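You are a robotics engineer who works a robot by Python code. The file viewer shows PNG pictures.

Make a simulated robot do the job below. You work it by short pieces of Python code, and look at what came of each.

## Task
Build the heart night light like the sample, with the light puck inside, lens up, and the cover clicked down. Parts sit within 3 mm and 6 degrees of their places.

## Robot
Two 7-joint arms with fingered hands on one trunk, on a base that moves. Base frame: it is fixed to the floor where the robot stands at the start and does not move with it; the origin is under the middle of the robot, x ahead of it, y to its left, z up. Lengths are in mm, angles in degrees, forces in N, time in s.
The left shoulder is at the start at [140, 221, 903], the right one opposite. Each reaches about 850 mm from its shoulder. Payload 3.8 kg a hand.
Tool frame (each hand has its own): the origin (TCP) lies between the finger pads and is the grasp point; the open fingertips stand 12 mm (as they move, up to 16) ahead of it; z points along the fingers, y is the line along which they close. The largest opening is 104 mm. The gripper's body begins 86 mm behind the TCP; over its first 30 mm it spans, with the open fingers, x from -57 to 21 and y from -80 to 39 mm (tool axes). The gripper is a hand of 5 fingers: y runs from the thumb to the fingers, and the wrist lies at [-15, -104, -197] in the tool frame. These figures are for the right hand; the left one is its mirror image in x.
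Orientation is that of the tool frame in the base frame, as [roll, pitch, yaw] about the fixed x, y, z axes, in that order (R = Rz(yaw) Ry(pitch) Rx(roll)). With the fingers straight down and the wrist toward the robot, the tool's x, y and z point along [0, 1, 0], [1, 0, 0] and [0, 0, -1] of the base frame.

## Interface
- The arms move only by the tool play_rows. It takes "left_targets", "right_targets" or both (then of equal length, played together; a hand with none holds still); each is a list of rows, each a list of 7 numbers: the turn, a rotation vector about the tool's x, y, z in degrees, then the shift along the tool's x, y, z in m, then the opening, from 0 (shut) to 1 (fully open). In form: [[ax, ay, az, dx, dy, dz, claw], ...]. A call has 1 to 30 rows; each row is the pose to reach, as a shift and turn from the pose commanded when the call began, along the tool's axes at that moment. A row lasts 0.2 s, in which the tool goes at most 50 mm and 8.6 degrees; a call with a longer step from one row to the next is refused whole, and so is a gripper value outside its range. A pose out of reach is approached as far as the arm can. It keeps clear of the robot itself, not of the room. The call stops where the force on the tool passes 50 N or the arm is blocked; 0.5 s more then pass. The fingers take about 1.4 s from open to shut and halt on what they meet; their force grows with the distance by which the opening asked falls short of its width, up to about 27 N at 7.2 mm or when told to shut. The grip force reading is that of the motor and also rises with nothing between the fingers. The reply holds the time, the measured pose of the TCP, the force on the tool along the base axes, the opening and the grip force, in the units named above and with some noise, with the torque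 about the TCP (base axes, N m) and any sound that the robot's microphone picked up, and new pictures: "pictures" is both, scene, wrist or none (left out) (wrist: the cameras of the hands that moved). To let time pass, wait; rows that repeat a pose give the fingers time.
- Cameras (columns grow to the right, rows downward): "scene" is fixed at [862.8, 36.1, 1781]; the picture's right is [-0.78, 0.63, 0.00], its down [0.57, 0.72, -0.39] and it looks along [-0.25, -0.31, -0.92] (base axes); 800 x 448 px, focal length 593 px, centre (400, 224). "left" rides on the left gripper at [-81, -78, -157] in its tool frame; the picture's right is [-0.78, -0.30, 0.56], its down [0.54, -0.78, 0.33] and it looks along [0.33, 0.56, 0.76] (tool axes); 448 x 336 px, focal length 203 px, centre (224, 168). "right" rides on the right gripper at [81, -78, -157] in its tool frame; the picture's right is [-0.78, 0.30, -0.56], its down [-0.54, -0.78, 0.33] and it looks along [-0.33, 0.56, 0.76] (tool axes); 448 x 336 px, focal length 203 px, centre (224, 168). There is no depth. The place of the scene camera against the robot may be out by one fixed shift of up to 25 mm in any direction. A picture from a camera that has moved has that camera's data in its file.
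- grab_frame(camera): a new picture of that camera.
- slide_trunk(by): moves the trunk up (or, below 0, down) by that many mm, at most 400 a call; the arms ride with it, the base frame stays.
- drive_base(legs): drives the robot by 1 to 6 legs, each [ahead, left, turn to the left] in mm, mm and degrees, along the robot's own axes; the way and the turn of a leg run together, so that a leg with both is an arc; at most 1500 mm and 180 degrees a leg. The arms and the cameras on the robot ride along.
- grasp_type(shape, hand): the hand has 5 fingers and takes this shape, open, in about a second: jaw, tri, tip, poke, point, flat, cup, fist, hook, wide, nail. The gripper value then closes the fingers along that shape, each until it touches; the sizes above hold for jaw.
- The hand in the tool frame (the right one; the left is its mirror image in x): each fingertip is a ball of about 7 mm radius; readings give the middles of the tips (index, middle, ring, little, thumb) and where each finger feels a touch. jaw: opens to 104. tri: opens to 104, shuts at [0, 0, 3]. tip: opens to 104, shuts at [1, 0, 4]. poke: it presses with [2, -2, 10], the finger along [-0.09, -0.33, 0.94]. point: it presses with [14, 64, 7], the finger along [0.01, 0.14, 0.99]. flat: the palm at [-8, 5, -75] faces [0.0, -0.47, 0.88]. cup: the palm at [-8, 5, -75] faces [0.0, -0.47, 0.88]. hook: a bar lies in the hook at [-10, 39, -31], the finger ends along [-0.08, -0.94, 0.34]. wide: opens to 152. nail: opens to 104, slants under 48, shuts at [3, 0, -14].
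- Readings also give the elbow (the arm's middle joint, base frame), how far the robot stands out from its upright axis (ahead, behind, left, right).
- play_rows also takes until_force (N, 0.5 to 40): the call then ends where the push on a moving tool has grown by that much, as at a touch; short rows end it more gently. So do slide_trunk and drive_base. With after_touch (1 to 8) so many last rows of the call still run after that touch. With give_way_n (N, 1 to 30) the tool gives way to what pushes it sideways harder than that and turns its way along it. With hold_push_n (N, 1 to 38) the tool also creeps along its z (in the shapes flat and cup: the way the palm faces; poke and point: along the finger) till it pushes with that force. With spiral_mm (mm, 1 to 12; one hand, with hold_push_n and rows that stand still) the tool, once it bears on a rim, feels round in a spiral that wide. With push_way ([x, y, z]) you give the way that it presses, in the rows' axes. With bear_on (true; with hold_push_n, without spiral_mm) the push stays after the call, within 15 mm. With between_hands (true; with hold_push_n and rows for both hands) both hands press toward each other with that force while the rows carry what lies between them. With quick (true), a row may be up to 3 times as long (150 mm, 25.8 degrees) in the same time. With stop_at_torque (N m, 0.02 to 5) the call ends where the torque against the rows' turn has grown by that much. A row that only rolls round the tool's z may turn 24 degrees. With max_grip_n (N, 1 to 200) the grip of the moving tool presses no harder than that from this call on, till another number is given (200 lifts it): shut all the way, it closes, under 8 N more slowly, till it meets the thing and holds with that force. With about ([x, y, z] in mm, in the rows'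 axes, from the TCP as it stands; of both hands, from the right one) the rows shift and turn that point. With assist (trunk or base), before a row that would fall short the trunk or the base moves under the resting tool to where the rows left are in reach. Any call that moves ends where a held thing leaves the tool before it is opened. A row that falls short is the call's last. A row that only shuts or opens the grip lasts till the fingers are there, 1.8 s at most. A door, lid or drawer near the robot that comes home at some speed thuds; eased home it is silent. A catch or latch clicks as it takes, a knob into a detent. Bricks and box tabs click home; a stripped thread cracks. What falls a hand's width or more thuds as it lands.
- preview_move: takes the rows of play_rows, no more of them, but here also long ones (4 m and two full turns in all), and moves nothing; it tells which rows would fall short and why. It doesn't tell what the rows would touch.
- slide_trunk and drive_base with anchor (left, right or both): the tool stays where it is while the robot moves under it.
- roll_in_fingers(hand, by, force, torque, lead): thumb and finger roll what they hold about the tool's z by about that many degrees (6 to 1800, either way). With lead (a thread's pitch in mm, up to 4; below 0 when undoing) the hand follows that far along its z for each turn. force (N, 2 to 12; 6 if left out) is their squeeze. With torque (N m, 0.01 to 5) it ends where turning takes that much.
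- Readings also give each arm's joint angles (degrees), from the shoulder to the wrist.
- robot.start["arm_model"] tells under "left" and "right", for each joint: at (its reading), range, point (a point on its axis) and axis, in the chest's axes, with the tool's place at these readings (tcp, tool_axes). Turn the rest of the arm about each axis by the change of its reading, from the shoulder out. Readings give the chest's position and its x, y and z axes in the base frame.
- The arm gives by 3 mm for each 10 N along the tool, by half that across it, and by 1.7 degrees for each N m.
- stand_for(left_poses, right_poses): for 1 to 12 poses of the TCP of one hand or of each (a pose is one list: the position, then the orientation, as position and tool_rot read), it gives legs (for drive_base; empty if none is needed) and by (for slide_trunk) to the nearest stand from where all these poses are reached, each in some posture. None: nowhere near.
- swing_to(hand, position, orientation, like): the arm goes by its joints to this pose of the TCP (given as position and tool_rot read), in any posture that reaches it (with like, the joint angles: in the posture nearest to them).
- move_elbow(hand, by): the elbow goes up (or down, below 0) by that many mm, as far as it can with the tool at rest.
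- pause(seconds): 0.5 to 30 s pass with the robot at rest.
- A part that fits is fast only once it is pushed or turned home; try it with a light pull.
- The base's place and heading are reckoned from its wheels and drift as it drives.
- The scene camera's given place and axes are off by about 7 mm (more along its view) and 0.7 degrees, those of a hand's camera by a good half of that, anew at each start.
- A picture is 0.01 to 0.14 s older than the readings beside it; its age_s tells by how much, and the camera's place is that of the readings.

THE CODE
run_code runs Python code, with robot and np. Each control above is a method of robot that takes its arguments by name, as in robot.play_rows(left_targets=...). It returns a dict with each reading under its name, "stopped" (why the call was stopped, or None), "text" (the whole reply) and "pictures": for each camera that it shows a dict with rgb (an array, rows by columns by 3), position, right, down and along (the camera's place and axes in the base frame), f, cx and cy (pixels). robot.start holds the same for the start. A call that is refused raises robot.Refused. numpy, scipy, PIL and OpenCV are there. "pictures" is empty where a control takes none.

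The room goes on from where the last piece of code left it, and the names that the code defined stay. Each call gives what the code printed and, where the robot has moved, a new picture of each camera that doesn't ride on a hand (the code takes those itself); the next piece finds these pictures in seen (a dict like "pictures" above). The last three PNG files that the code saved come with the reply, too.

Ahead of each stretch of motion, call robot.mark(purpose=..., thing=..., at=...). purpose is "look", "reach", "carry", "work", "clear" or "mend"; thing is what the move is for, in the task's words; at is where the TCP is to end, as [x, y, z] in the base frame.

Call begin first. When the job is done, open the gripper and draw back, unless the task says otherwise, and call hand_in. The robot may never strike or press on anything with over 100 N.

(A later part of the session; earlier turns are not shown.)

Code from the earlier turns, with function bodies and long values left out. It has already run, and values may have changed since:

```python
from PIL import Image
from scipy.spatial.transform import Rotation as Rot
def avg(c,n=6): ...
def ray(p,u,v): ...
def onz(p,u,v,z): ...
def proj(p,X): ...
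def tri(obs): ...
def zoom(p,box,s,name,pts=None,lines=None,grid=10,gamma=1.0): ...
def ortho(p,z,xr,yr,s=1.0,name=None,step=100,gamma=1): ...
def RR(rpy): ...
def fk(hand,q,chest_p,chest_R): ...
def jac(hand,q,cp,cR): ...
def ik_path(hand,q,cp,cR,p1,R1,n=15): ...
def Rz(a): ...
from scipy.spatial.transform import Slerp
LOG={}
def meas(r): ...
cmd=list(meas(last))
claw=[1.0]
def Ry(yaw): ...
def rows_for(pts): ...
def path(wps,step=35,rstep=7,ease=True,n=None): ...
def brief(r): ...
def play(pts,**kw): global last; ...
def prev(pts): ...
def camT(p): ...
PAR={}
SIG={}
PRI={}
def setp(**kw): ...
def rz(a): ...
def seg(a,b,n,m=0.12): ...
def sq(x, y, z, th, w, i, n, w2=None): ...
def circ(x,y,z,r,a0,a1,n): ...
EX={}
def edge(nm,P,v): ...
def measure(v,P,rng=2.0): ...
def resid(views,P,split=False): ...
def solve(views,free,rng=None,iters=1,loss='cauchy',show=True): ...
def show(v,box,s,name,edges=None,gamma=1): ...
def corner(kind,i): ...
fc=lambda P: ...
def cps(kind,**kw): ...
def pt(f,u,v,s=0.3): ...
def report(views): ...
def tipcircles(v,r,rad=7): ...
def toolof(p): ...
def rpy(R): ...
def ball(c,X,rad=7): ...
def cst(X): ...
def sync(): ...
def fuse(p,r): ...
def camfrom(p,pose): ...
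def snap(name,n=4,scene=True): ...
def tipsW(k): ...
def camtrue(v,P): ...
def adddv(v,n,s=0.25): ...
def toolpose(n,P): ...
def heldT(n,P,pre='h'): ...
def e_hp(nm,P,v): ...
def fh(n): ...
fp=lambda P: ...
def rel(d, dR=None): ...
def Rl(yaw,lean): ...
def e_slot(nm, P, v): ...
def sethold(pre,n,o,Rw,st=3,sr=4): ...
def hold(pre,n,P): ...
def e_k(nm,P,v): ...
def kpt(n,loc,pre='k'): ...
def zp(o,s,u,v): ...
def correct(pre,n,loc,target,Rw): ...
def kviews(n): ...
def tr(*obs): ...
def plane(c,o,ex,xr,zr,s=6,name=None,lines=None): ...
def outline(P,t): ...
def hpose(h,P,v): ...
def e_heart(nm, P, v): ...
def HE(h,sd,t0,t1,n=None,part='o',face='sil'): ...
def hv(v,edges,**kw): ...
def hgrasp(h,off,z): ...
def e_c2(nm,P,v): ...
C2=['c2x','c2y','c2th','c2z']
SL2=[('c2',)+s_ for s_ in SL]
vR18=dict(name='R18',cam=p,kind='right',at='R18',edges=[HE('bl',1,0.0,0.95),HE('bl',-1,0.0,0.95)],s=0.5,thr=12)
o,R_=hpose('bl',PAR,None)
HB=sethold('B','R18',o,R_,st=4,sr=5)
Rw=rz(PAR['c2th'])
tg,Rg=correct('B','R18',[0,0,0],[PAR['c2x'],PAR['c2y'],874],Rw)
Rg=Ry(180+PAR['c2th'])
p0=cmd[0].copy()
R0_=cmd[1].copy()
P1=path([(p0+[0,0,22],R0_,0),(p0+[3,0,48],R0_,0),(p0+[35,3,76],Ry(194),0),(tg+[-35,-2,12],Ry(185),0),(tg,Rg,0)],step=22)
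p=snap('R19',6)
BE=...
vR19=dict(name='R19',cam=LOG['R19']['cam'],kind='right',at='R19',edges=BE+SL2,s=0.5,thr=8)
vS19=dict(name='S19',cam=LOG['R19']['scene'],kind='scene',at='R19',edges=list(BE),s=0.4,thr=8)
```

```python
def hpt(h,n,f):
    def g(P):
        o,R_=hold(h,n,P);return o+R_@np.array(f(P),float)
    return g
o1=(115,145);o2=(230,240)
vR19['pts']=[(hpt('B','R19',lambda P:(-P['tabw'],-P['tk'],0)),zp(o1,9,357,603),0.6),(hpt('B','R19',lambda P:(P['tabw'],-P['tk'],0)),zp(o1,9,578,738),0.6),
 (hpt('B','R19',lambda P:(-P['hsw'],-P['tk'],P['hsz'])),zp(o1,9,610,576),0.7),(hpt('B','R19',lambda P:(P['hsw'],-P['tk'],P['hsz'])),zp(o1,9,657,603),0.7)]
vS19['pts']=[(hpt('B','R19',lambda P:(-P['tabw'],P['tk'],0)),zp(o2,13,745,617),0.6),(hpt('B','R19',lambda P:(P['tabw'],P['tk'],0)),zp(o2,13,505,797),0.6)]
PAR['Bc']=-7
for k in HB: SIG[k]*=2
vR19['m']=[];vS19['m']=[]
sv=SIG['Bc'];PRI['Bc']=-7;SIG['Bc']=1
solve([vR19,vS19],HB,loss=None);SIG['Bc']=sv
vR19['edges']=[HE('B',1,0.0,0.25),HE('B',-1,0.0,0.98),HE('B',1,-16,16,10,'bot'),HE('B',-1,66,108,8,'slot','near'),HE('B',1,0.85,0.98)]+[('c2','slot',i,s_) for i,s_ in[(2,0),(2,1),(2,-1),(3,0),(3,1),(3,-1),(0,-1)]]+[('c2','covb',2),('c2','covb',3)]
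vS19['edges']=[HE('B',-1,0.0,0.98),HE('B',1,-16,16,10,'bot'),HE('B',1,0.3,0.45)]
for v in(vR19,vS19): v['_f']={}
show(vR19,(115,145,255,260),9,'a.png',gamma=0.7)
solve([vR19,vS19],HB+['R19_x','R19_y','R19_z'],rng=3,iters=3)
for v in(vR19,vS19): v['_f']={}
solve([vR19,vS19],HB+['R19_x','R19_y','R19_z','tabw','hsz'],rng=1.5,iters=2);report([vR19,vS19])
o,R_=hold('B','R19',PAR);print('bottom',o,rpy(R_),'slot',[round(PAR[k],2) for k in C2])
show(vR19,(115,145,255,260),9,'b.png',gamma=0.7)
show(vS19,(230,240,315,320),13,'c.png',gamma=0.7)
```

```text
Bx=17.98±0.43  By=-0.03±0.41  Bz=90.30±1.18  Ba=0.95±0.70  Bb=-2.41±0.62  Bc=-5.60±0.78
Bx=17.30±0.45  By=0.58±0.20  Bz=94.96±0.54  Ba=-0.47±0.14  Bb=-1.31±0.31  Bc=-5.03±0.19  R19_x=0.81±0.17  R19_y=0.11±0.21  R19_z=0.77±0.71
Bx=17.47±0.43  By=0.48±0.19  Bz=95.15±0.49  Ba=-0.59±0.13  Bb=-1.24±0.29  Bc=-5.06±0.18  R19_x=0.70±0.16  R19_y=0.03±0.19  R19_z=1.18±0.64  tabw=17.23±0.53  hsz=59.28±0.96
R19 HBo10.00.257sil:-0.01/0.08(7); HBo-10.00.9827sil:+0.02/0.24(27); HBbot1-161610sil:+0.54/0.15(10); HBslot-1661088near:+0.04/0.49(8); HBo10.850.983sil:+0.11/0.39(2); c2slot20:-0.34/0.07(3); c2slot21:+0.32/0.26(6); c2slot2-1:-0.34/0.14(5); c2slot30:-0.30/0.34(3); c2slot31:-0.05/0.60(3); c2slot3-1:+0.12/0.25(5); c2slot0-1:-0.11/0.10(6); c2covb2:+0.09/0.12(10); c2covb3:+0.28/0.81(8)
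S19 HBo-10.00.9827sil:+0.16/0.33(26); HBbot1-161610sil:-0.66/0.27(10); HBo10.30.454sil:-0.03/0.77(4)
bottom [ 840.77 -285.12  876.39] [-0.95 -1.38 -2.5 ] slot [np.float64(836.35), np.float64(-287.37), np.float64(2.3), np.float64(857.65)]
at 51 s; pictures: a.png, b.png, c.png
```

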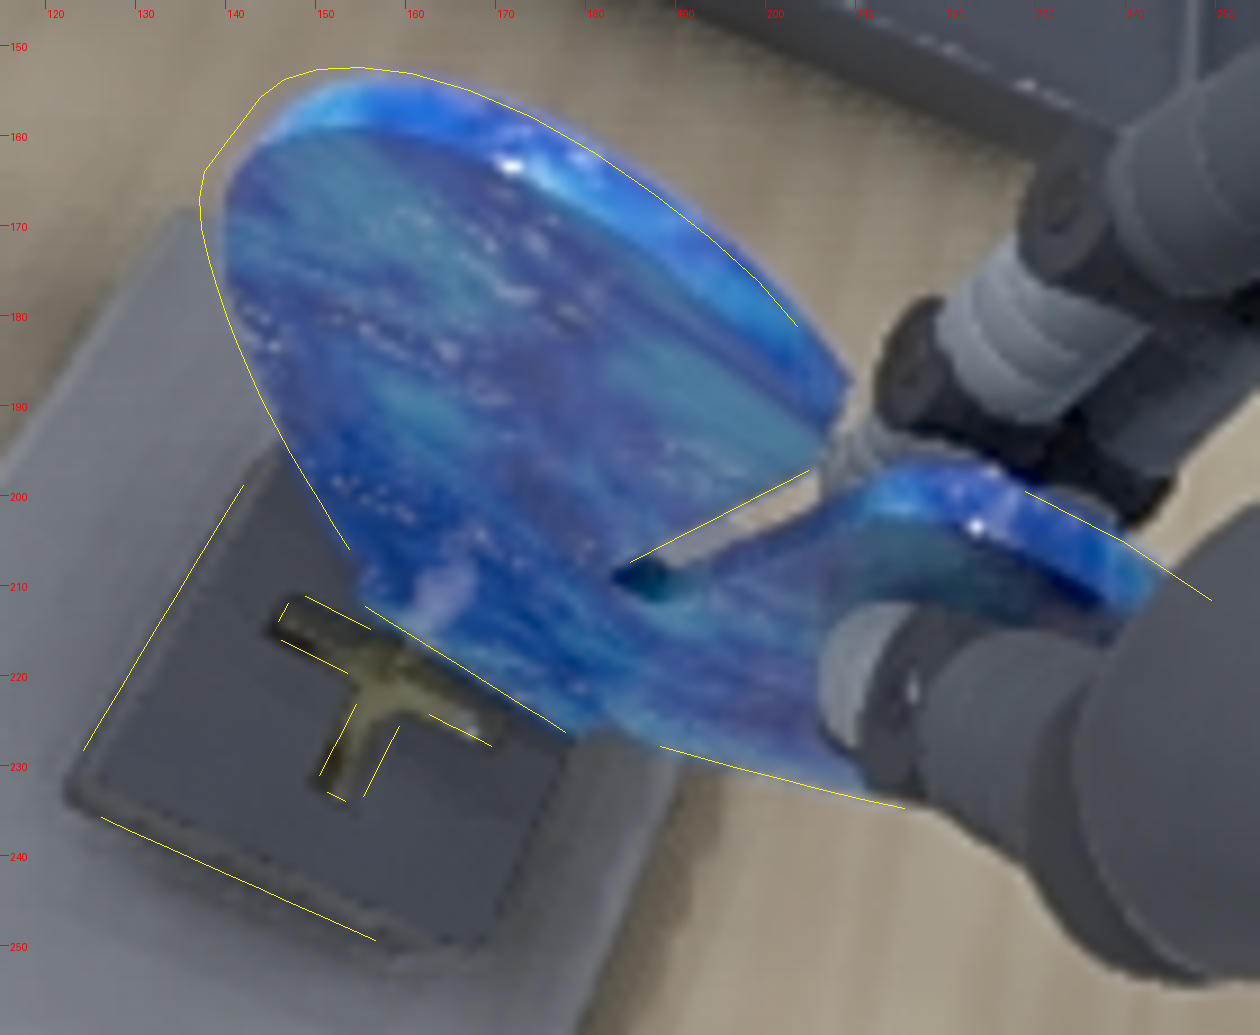

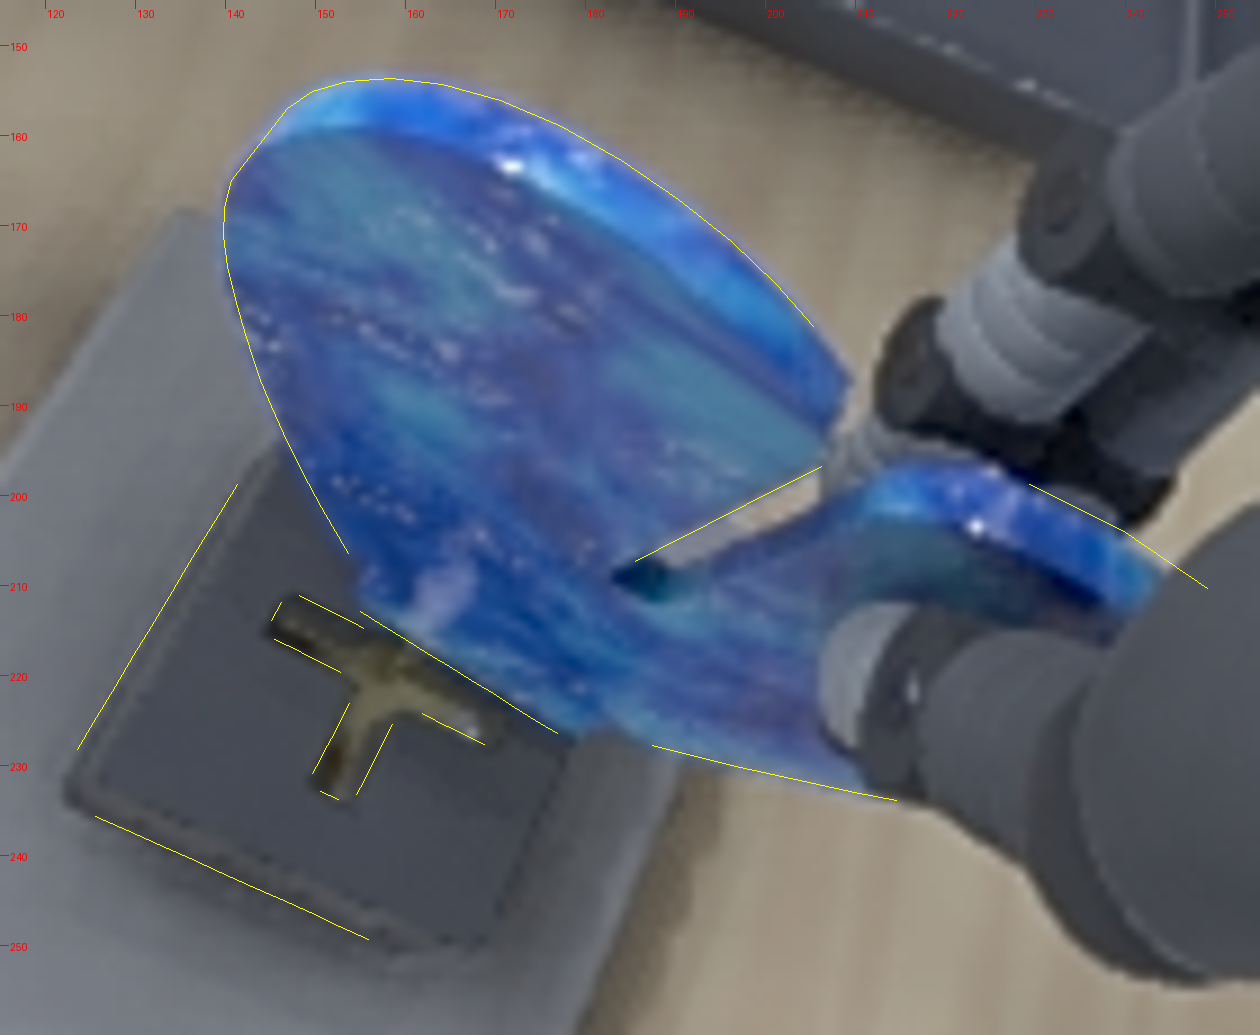

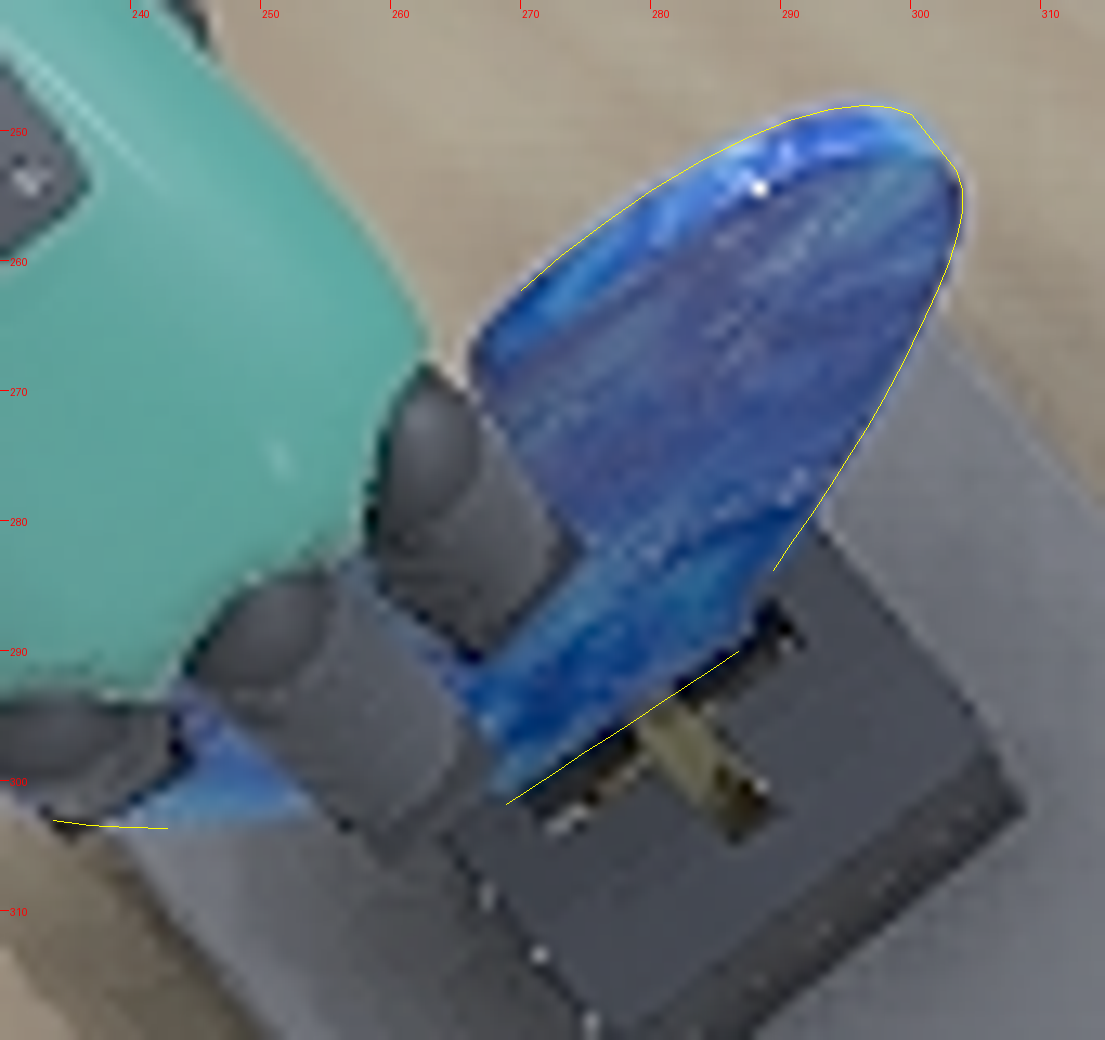

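```python
import inspect
setp(zb=(2.5,3))
_e0=e_heart
def e_heart2(nm,P,v):
    X,X2=_e0(nm,P,v)
    if nm[2]=='bot':
        o,R_=hpose(nm[1],P,v);d=R_[:,2]*P['zb'];return X+d,X2+d
    return X,X2
EX['H']=e_heart2
def tabc(h,n,sx,sy): return hpt(h,n,lambda P:(sx*P['tabw'],sy*P['tk'],P['zb']))
vR19['pts'][0]=(tabc('B','R19',-1,-1),)+vR19['pts'][0][1:];vR19['pts'][1]=(tabc('B','R19',1,-1),)+vR19['pts'][1][1:]
vS19['pts']=[(tabc('B','R19',-1,1),)+vS19['pts'][0][1:],(tabc('B','R19',1,1),)+vS19['pts'][1][1:]]
vS19['edges']=[HE('B',-1,0.0,0.98),HE('B',1,-16,16,10,'bot'),HE('B',1,0.2,0.32,4)]
vR19['edges'][4]=HE('B',1,0.9,0.99,4)
solve([vR19,vS19],HB+['R19_x','R19_y','R19_z','tabw','hsz','zb'],rng=1.5,iters=3);report([vR19,vS19])
o,R_=hold('B','R19',PAR);print('bottom',o+R_[:,2]*PAR['zb'],rpy(R_),'slot',[round(PAR[k],2) for k in C2])
tg,Rg=correct('B','R19',[0,0,PAR['zb']],[PAR['c2x'],PAR['c2y'],PAR['c2z']+5],rz(PAR['c2th']));print(tg,rpy(Rg),cmd[0])
show(vS19,(230,240,315,320),13,'c.png',gamma=0.7)
```

```text
Bx=17.86±0.40  By=0.26±0.19  Bz=95.28±0.48  Ba=-0.63±0.12  Bb=-0.98±0.28  Bc=-5.18±0.18  R19_x=0.71±0.16  R19_y=0.12±0.18  R19_z=0.91±0.63  tabw=17.37±0.48  hsz=59.63±0.93  zb=3.13±0.52
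R19 HBo10.00.257sil:+0.20/0.07(7); HBo-10.00.9827sil:-0.03/0.20(27); HBbot1-161610sil:-0.02/0.16(10); HBslot-1661088near:+0.03/0.45(7); HBo10.90.994sil:+0.46/0.32(2); c2slot20:-0.36/0.06(3); c2slot21:+0.30/0.28(6); c2slot2-1:-0.34/0.12(5); c2slot30:-0.28/0.36(3); c2slot31:-0.08/0.60(3); c2slot3-1:+0.09/0.25(5); c2slot0-1:-0.10/0.10(6); c2covb2:+0.09/0.12(10); c2covb3:+0.31/0.80(8)
S19 HBo-10.00.9827sil:+0.16/0.31(26); HBbot1-161610sil:+0.02/0.26(10); HBo10.20.324sil:-0.31/0.10(3)
bottom [ 840.33 -285.21  879.13] [-1.   -1.13 -2.62] slot [np.float64(836.35), np.float64(-287.37), np.float64(2.3), np.float64(857.65)]
[ 855.58 -286.74  953.67] [ 178.91   -1.04 -172.76] [ 857.8  -284.56  970.5 ]
at 51 s; pictures: c.png
```

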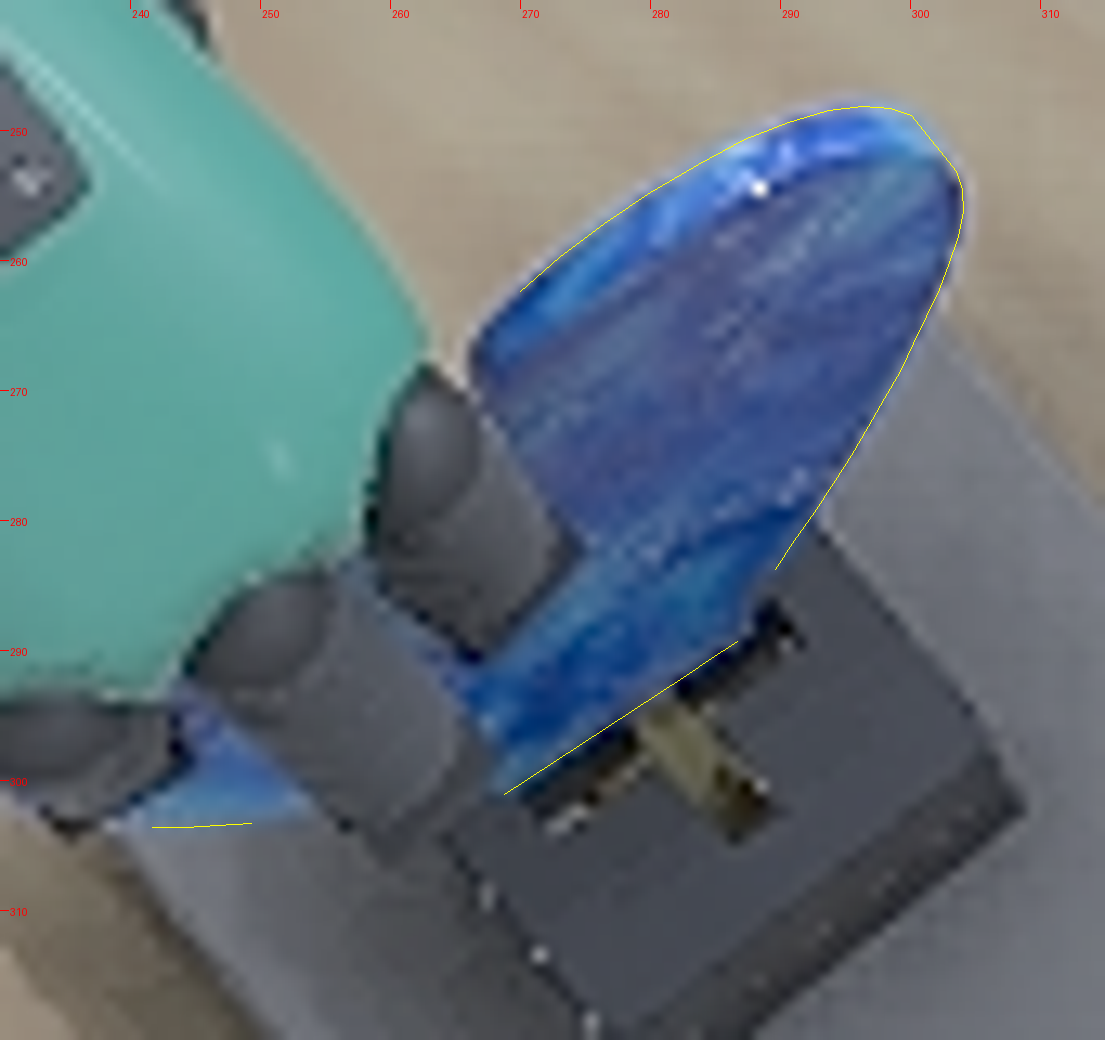

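```python
def glide(tg,Rg,n=5,lead=0.85):
    mid=(tg+cmd[0])/2;mid[:2]=cmd[0][:2]+lead*(tg-cmd[0])[:2]
    return path([(mid,Slerp([0,1],Rot.from_matrix([cmd[1],Rg]))(lead).as_matrix(),claw[0]),(tg,Rg,claw[0])],n=n)
r=play(glide(tg,Rg,5))
p=snap('R20',6)
vR20=dict(vR19,name='R20',cam=p,at='R20',pts=[],_f={},m=[]);adddv(vR20,'R20',1.0)
for a in 'xyz': PAR['R20_'+a]=PAR['R19_'+a]
vS20=dict(vS19,name='S20',cam=LOG['R20']['scene'],at='R20',pts=[],_f={},m=[])
show(vR20,(115,145,255,260),9,'a.png',gamma=0.7)
zoom(vR20['cam'],(135,190,205,250),18,'b.png',gamma=0.6)
zoom(vS20['cam'],(250,265,310,320),20,'c.png',gamma=0.6)
```

```text
t 52.3 stopped None
 pos [854.1, -288.3, 953.1] rot [179.0, -0.8, -172.7] F [-0.5, -0.9, -1.3] T [-0.01, 0.0, -0.03] w 0.1 g 14.2
 q [70.7, 65.3, -32.3, 79.7, 109.7, -104.2, -67.6] elbow uvz [ 445. -593. 1024.] chest [320.9, -18.3, 1085.0]
  right_fingertips: [[8.6, 8.5, 3.6], [-8.8, 5.3, 3.8], [-24.5, -3.9, -65.9], [-37.3, -6.3, -69.9], [0.9, -8.0, 4.7]]
  right_touch: [[8.8, 4.7, 4.2], [-8.2, 2.1, 4.1], -, -, [-0.7, -2.8, 4.2]]
  right joints allow a turn about the tool's z of: [140.0, -30.0]
 pose R20 [ 854.32 -288.1   953.14] [ 178.97   -0.9  -172.71]
at 52 s; pictures: scene, a.png, b.png, c.png
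```

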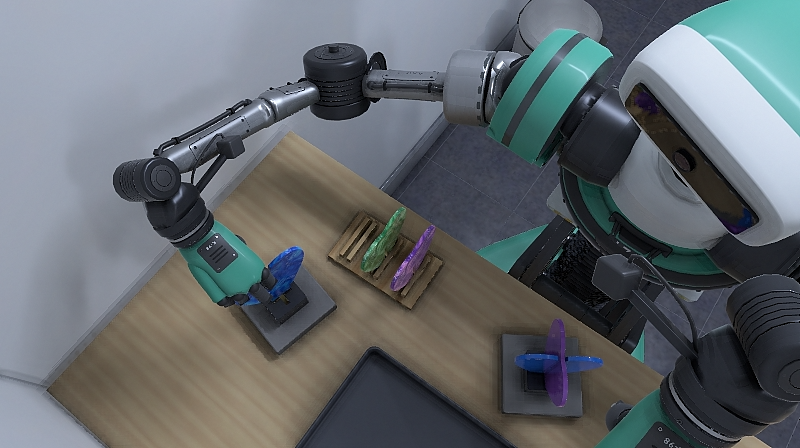

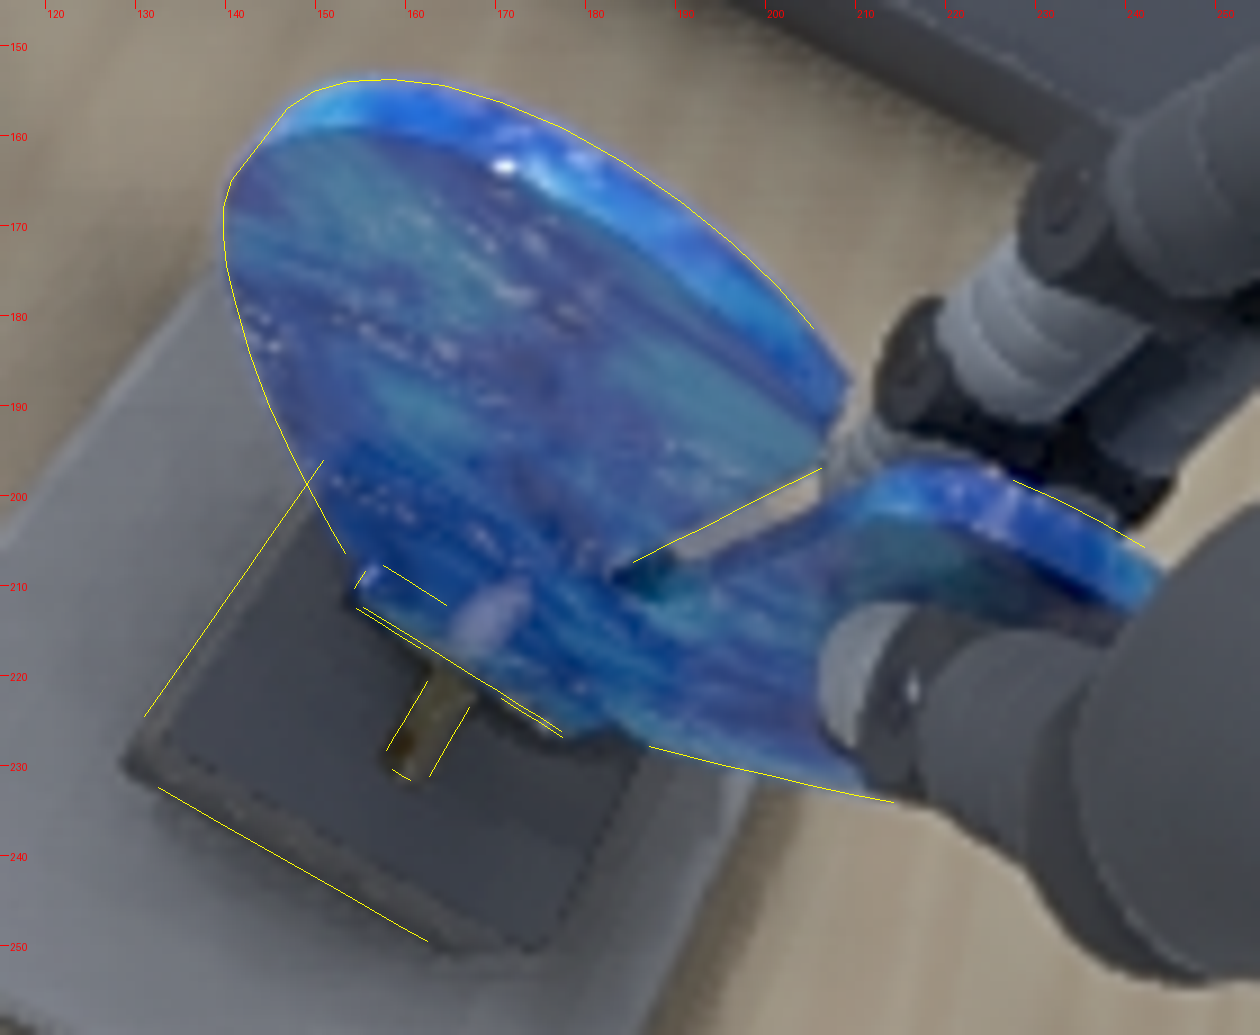

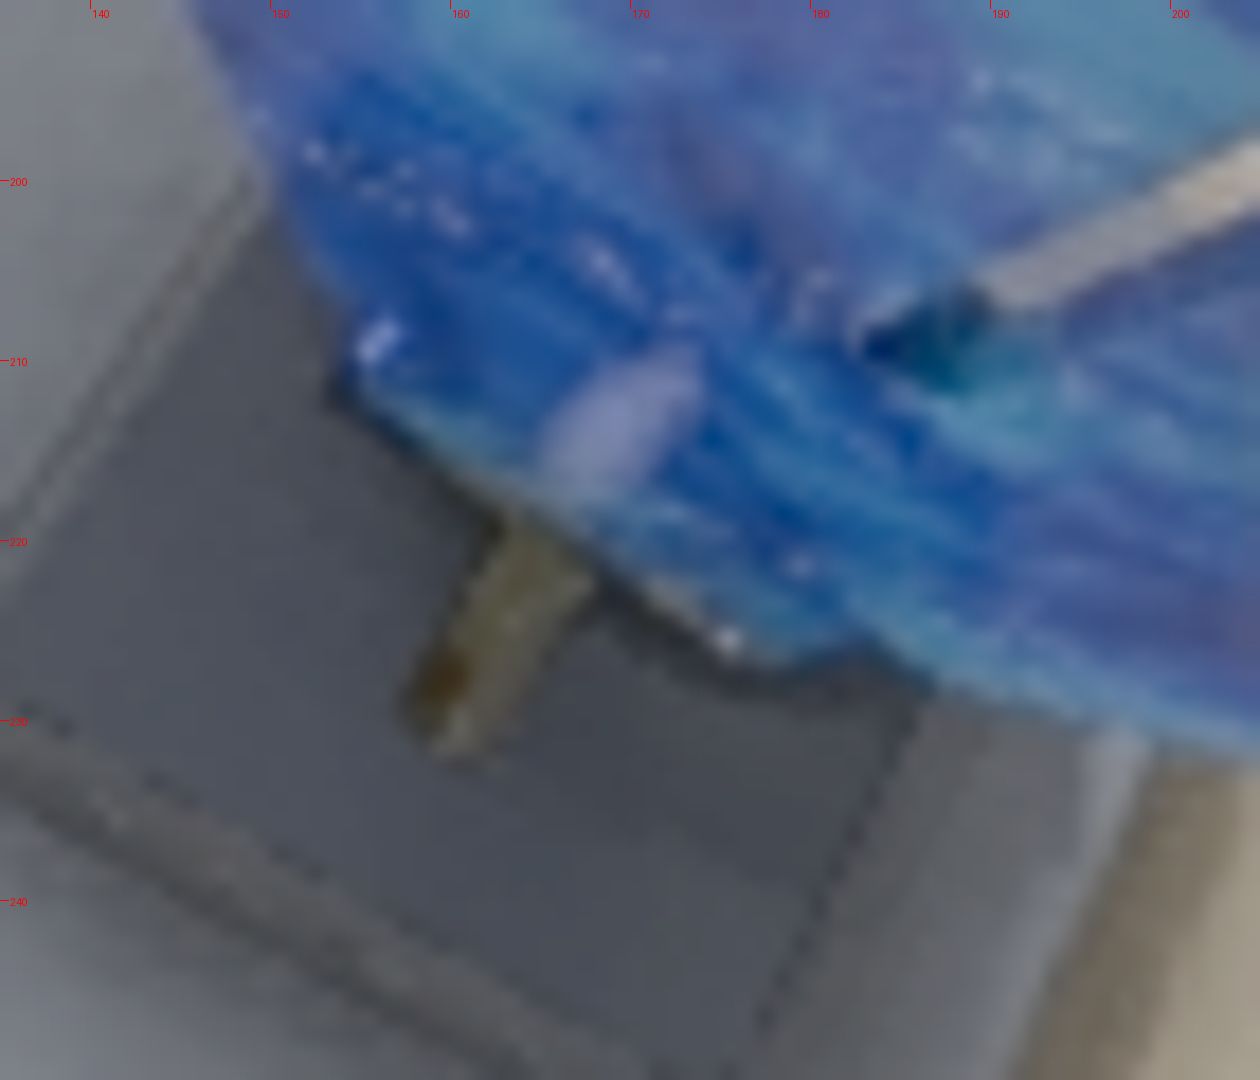

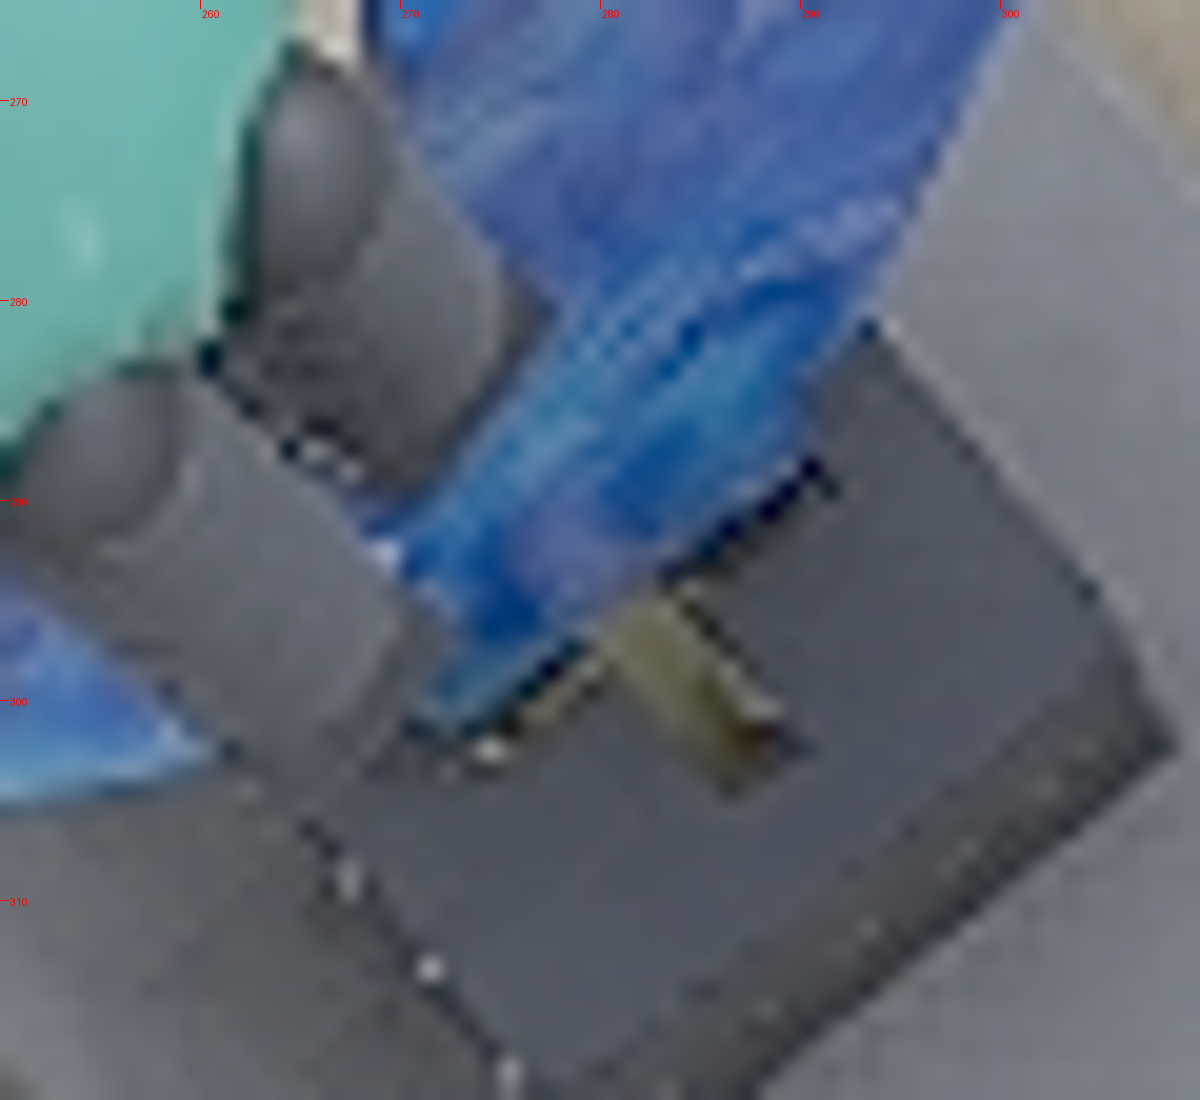

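```python
vR20['edges']=vR19['edges'][:5]+[('c2','slot',3,s_) for s_ in(0,1,-1)]+[('c2','covb',2),('c2','covb',3),('c2','cov',0),('c2','cov',3)]
vR20['mask']=lambda uv:~((uv[:,0]>180)&(uv[:,0]<196)&(uv[:,1]>212)&(uv[:,1]<227))
vR20['thr']=5
vS20['edges']=[HE('B',-1,0.0,0.98),HE('B',1,-16,16,10,'bot'),HE('B',1,0.1,0.32,6)]
vR20['pts']=[(tabc('B','R20',-1,-1),zp(o1,9,357,603),0.6),(tabc('B','R20',1,-1),zp(o1,9,578,738),0.6)]
vS20['pts']=[(tabc('B','R20',-1,1),zp((250,265),20,803,445),0.6),(tabc('B','R20',1,1),zp((250,265),20,455,735),0.6)]
D20=[f'R{i}_{a}' for i in(19,20) for a in 'xyz']
solve([vR19,vS19,vR20,vS20],HB+D20+['tabw','hsz','zb'],rng=1.5,iters=3);report([vR20,vS20])
o,R_=hold('B','R20',PAR);print('bottom',o+R_[:,2]*PAR['zb'],rpy(R_),'slot',[round(PAR[k],2) for k in C2])
show(vS20,(250,265,310,320),20,'c.png',gamma=0.6,edges=vS20['edges']+SL2)
show(vR20,(125,190,205,255),16,'b.png',gamma=0.6)
```

```text
Bx=17.88±0.28  By=0.24±0.13  Bz=95.25±0.33  Ba=-0.57±0.08  Bb=-0.99±0.19  Bc=-5.35±0.13  R19_x=0.76±0.15  R19_y=0.13±0.15  R19_z=0.86±0.48  R20_x=0.89±0.14  R20_y=0.58±0.14  R20_z=1.61±0.49  tabw=17.27±0.35  hsz=59.72±0.92  zb=3.06±0.39
R20 HBo10.00.257sil:+0.36/0.10(7); HBo-10.00.9827sil:-0.13/0.19(27); HBbot1-161610sil:-0.37/0.46(10); HBslot-1661088near:+0.16/0.18(8); HBo10.90.994sil:+0.32/0.26(3); c2slot30:+0.17/0.20(3); c2slot31:-0.41/0.36(6); c2slot3-1:-0.01/0.34(6); c2covb2:-0.04/0.13(10); c2covb3:-0.07/0.08(9); c2cov0:-0.54/0.34(6); c2cov3:-0.21/0.29(10)
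S20 HBo-10.00.9827sil:+0.07/0.39(27); HBbot1-161610sil:+0.07/0.56(10); HBo10.10.326sil:-0.33/0.17(6)
bottom [ 835.75 -288.03  862.87] [0.07 0.   2.01] slot [np.float64(836.35), np.float64(-287.37), np.float64(2.3), np.float64(857.65)]
at 52 s; pictures: c.png, b.png
```

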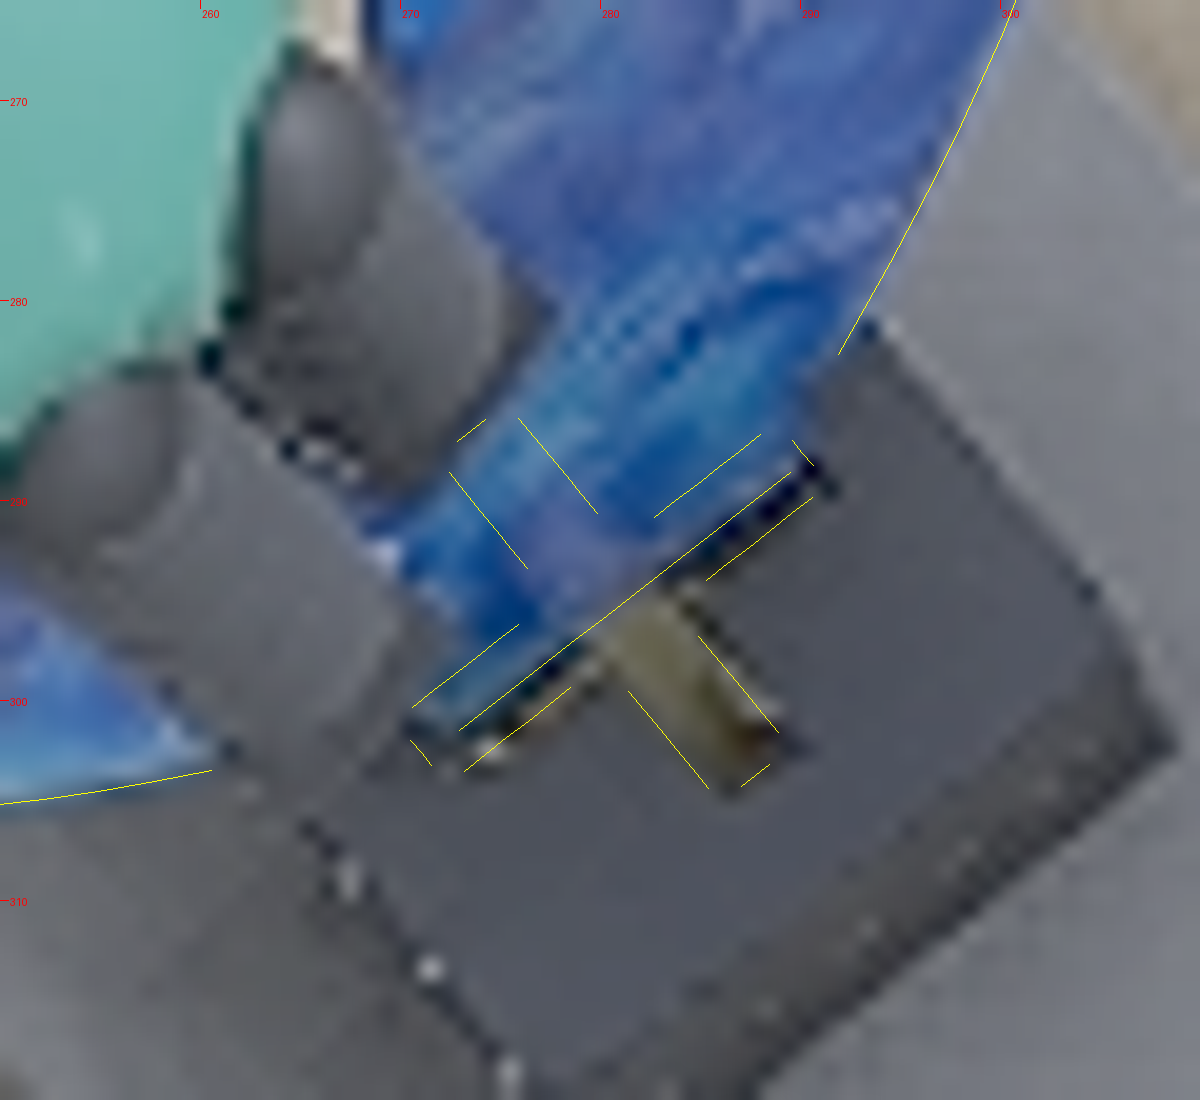

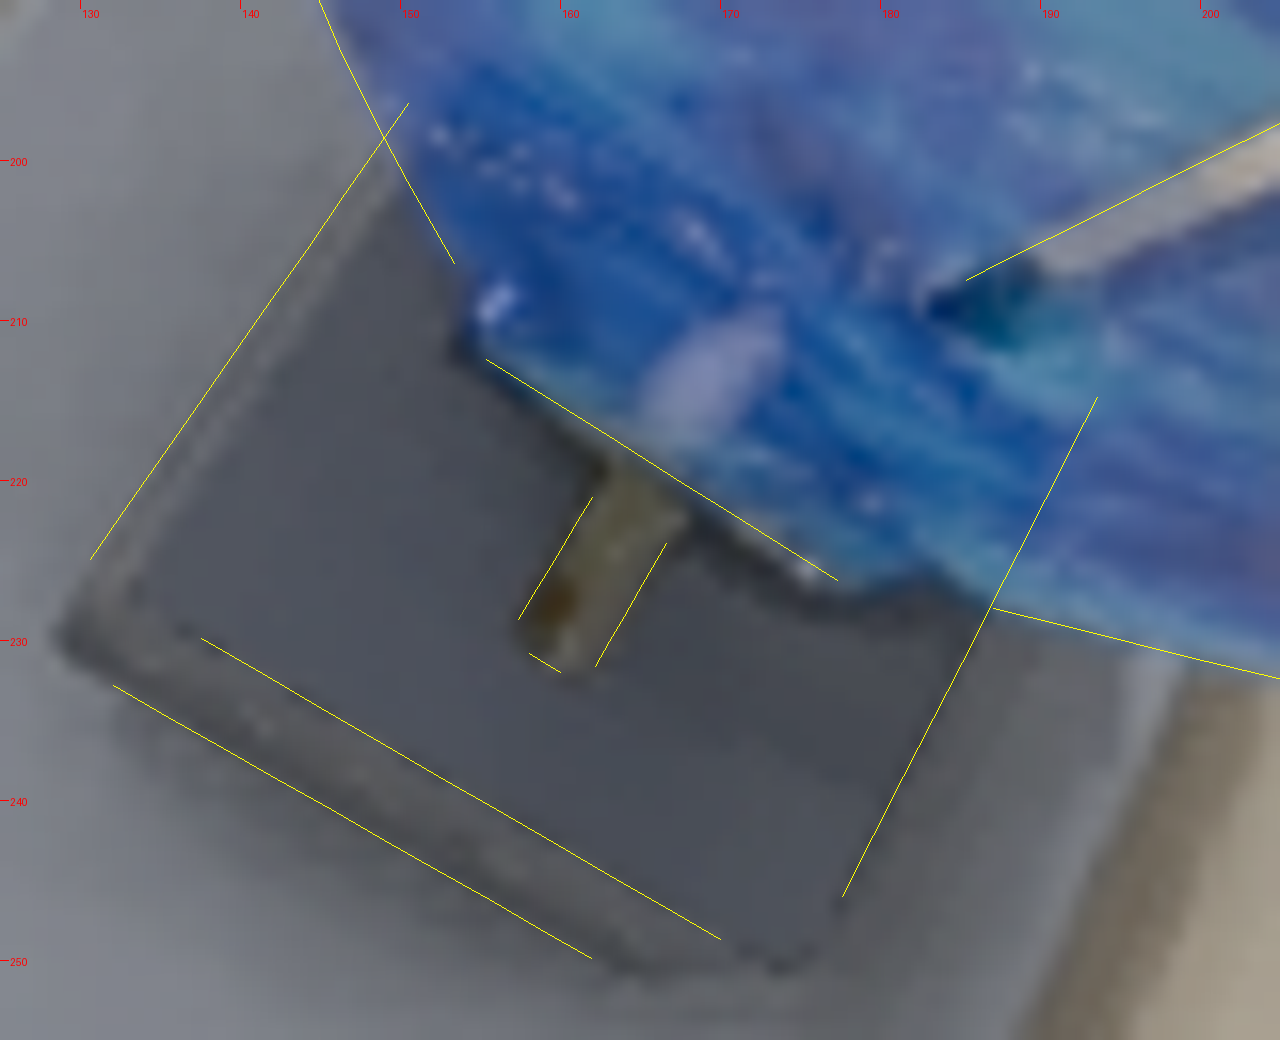

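```python
tg,Rg=correct('B','R20',[0,0,PAR['zb']],[PAR['c2x'],PAR['c2y'],PAR['c2z']+3.5],rz(PAR['c2th']))
pts=[(tg,Rg,0)]+[(tg-[0,0,1.2*i],Rg,0) for i in range(1,17)]
r=play(pts,until_force=2.5)
p=snap('R21',6)
print('down',LOG['R20']['cam']['pose'][0]-p['pose'][0])
vR21=dict(vR20,name='R21',cam=p,at='R21',pts=[],_f={},m=[]);adddv(vR21,'R21',1.0)
for a in 'xyz': PAR['R21_'+a]=PAR['R20_'+a]
vS21=dict(vS20,name='S21',cam=LOG['R21']['scene'],at='R21',pts=[],_f={},m=[])
show(vR21,(115,145,255,260),9,'a.png',gamma=0.7)
zoom(vS21['cam'],(250,265,310,320),20,'c.png',gamma=0.6)
```

```text
t 56.1 stopped None
 pos [856.3, -286.8, 933.3] rot [179.0, -0.9, -172.3] F [-0.8, 0.2, 1.4] T [-0.01, -0.03, 0.01] w 0.1 g 13.8
 q [67.9, 65.5, -32.4, 80.1, 109.5, -102.2, -69.4] elbow uvz [ 441. -591. 1021.] chest [320.7, -18.2, 1085.0]
  right_fingertips: [[8.5, 8.7, 4.1], [-9.3, 6.6, 2.8], [-24.5, -3.9, -65.9], [-37.3, -6.3, -69.9], [0.2, -9.5, 4.6]]
  right_touch: [[7.8, 3.9, 3.6], [-8.2, 0.8, 2.9], -, -, [-0.5, -4.0, 4.6]]
  right joints allow a turn about the tool's z of: [150.0, -90.0]
 pose R21 [ 856.54 -286.65  933.37] [ 179.01   -0.92 -172.29]
down [-2.21 -1.44 19.78]
at 56 s; pictures: scene, a.png, c.png
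```

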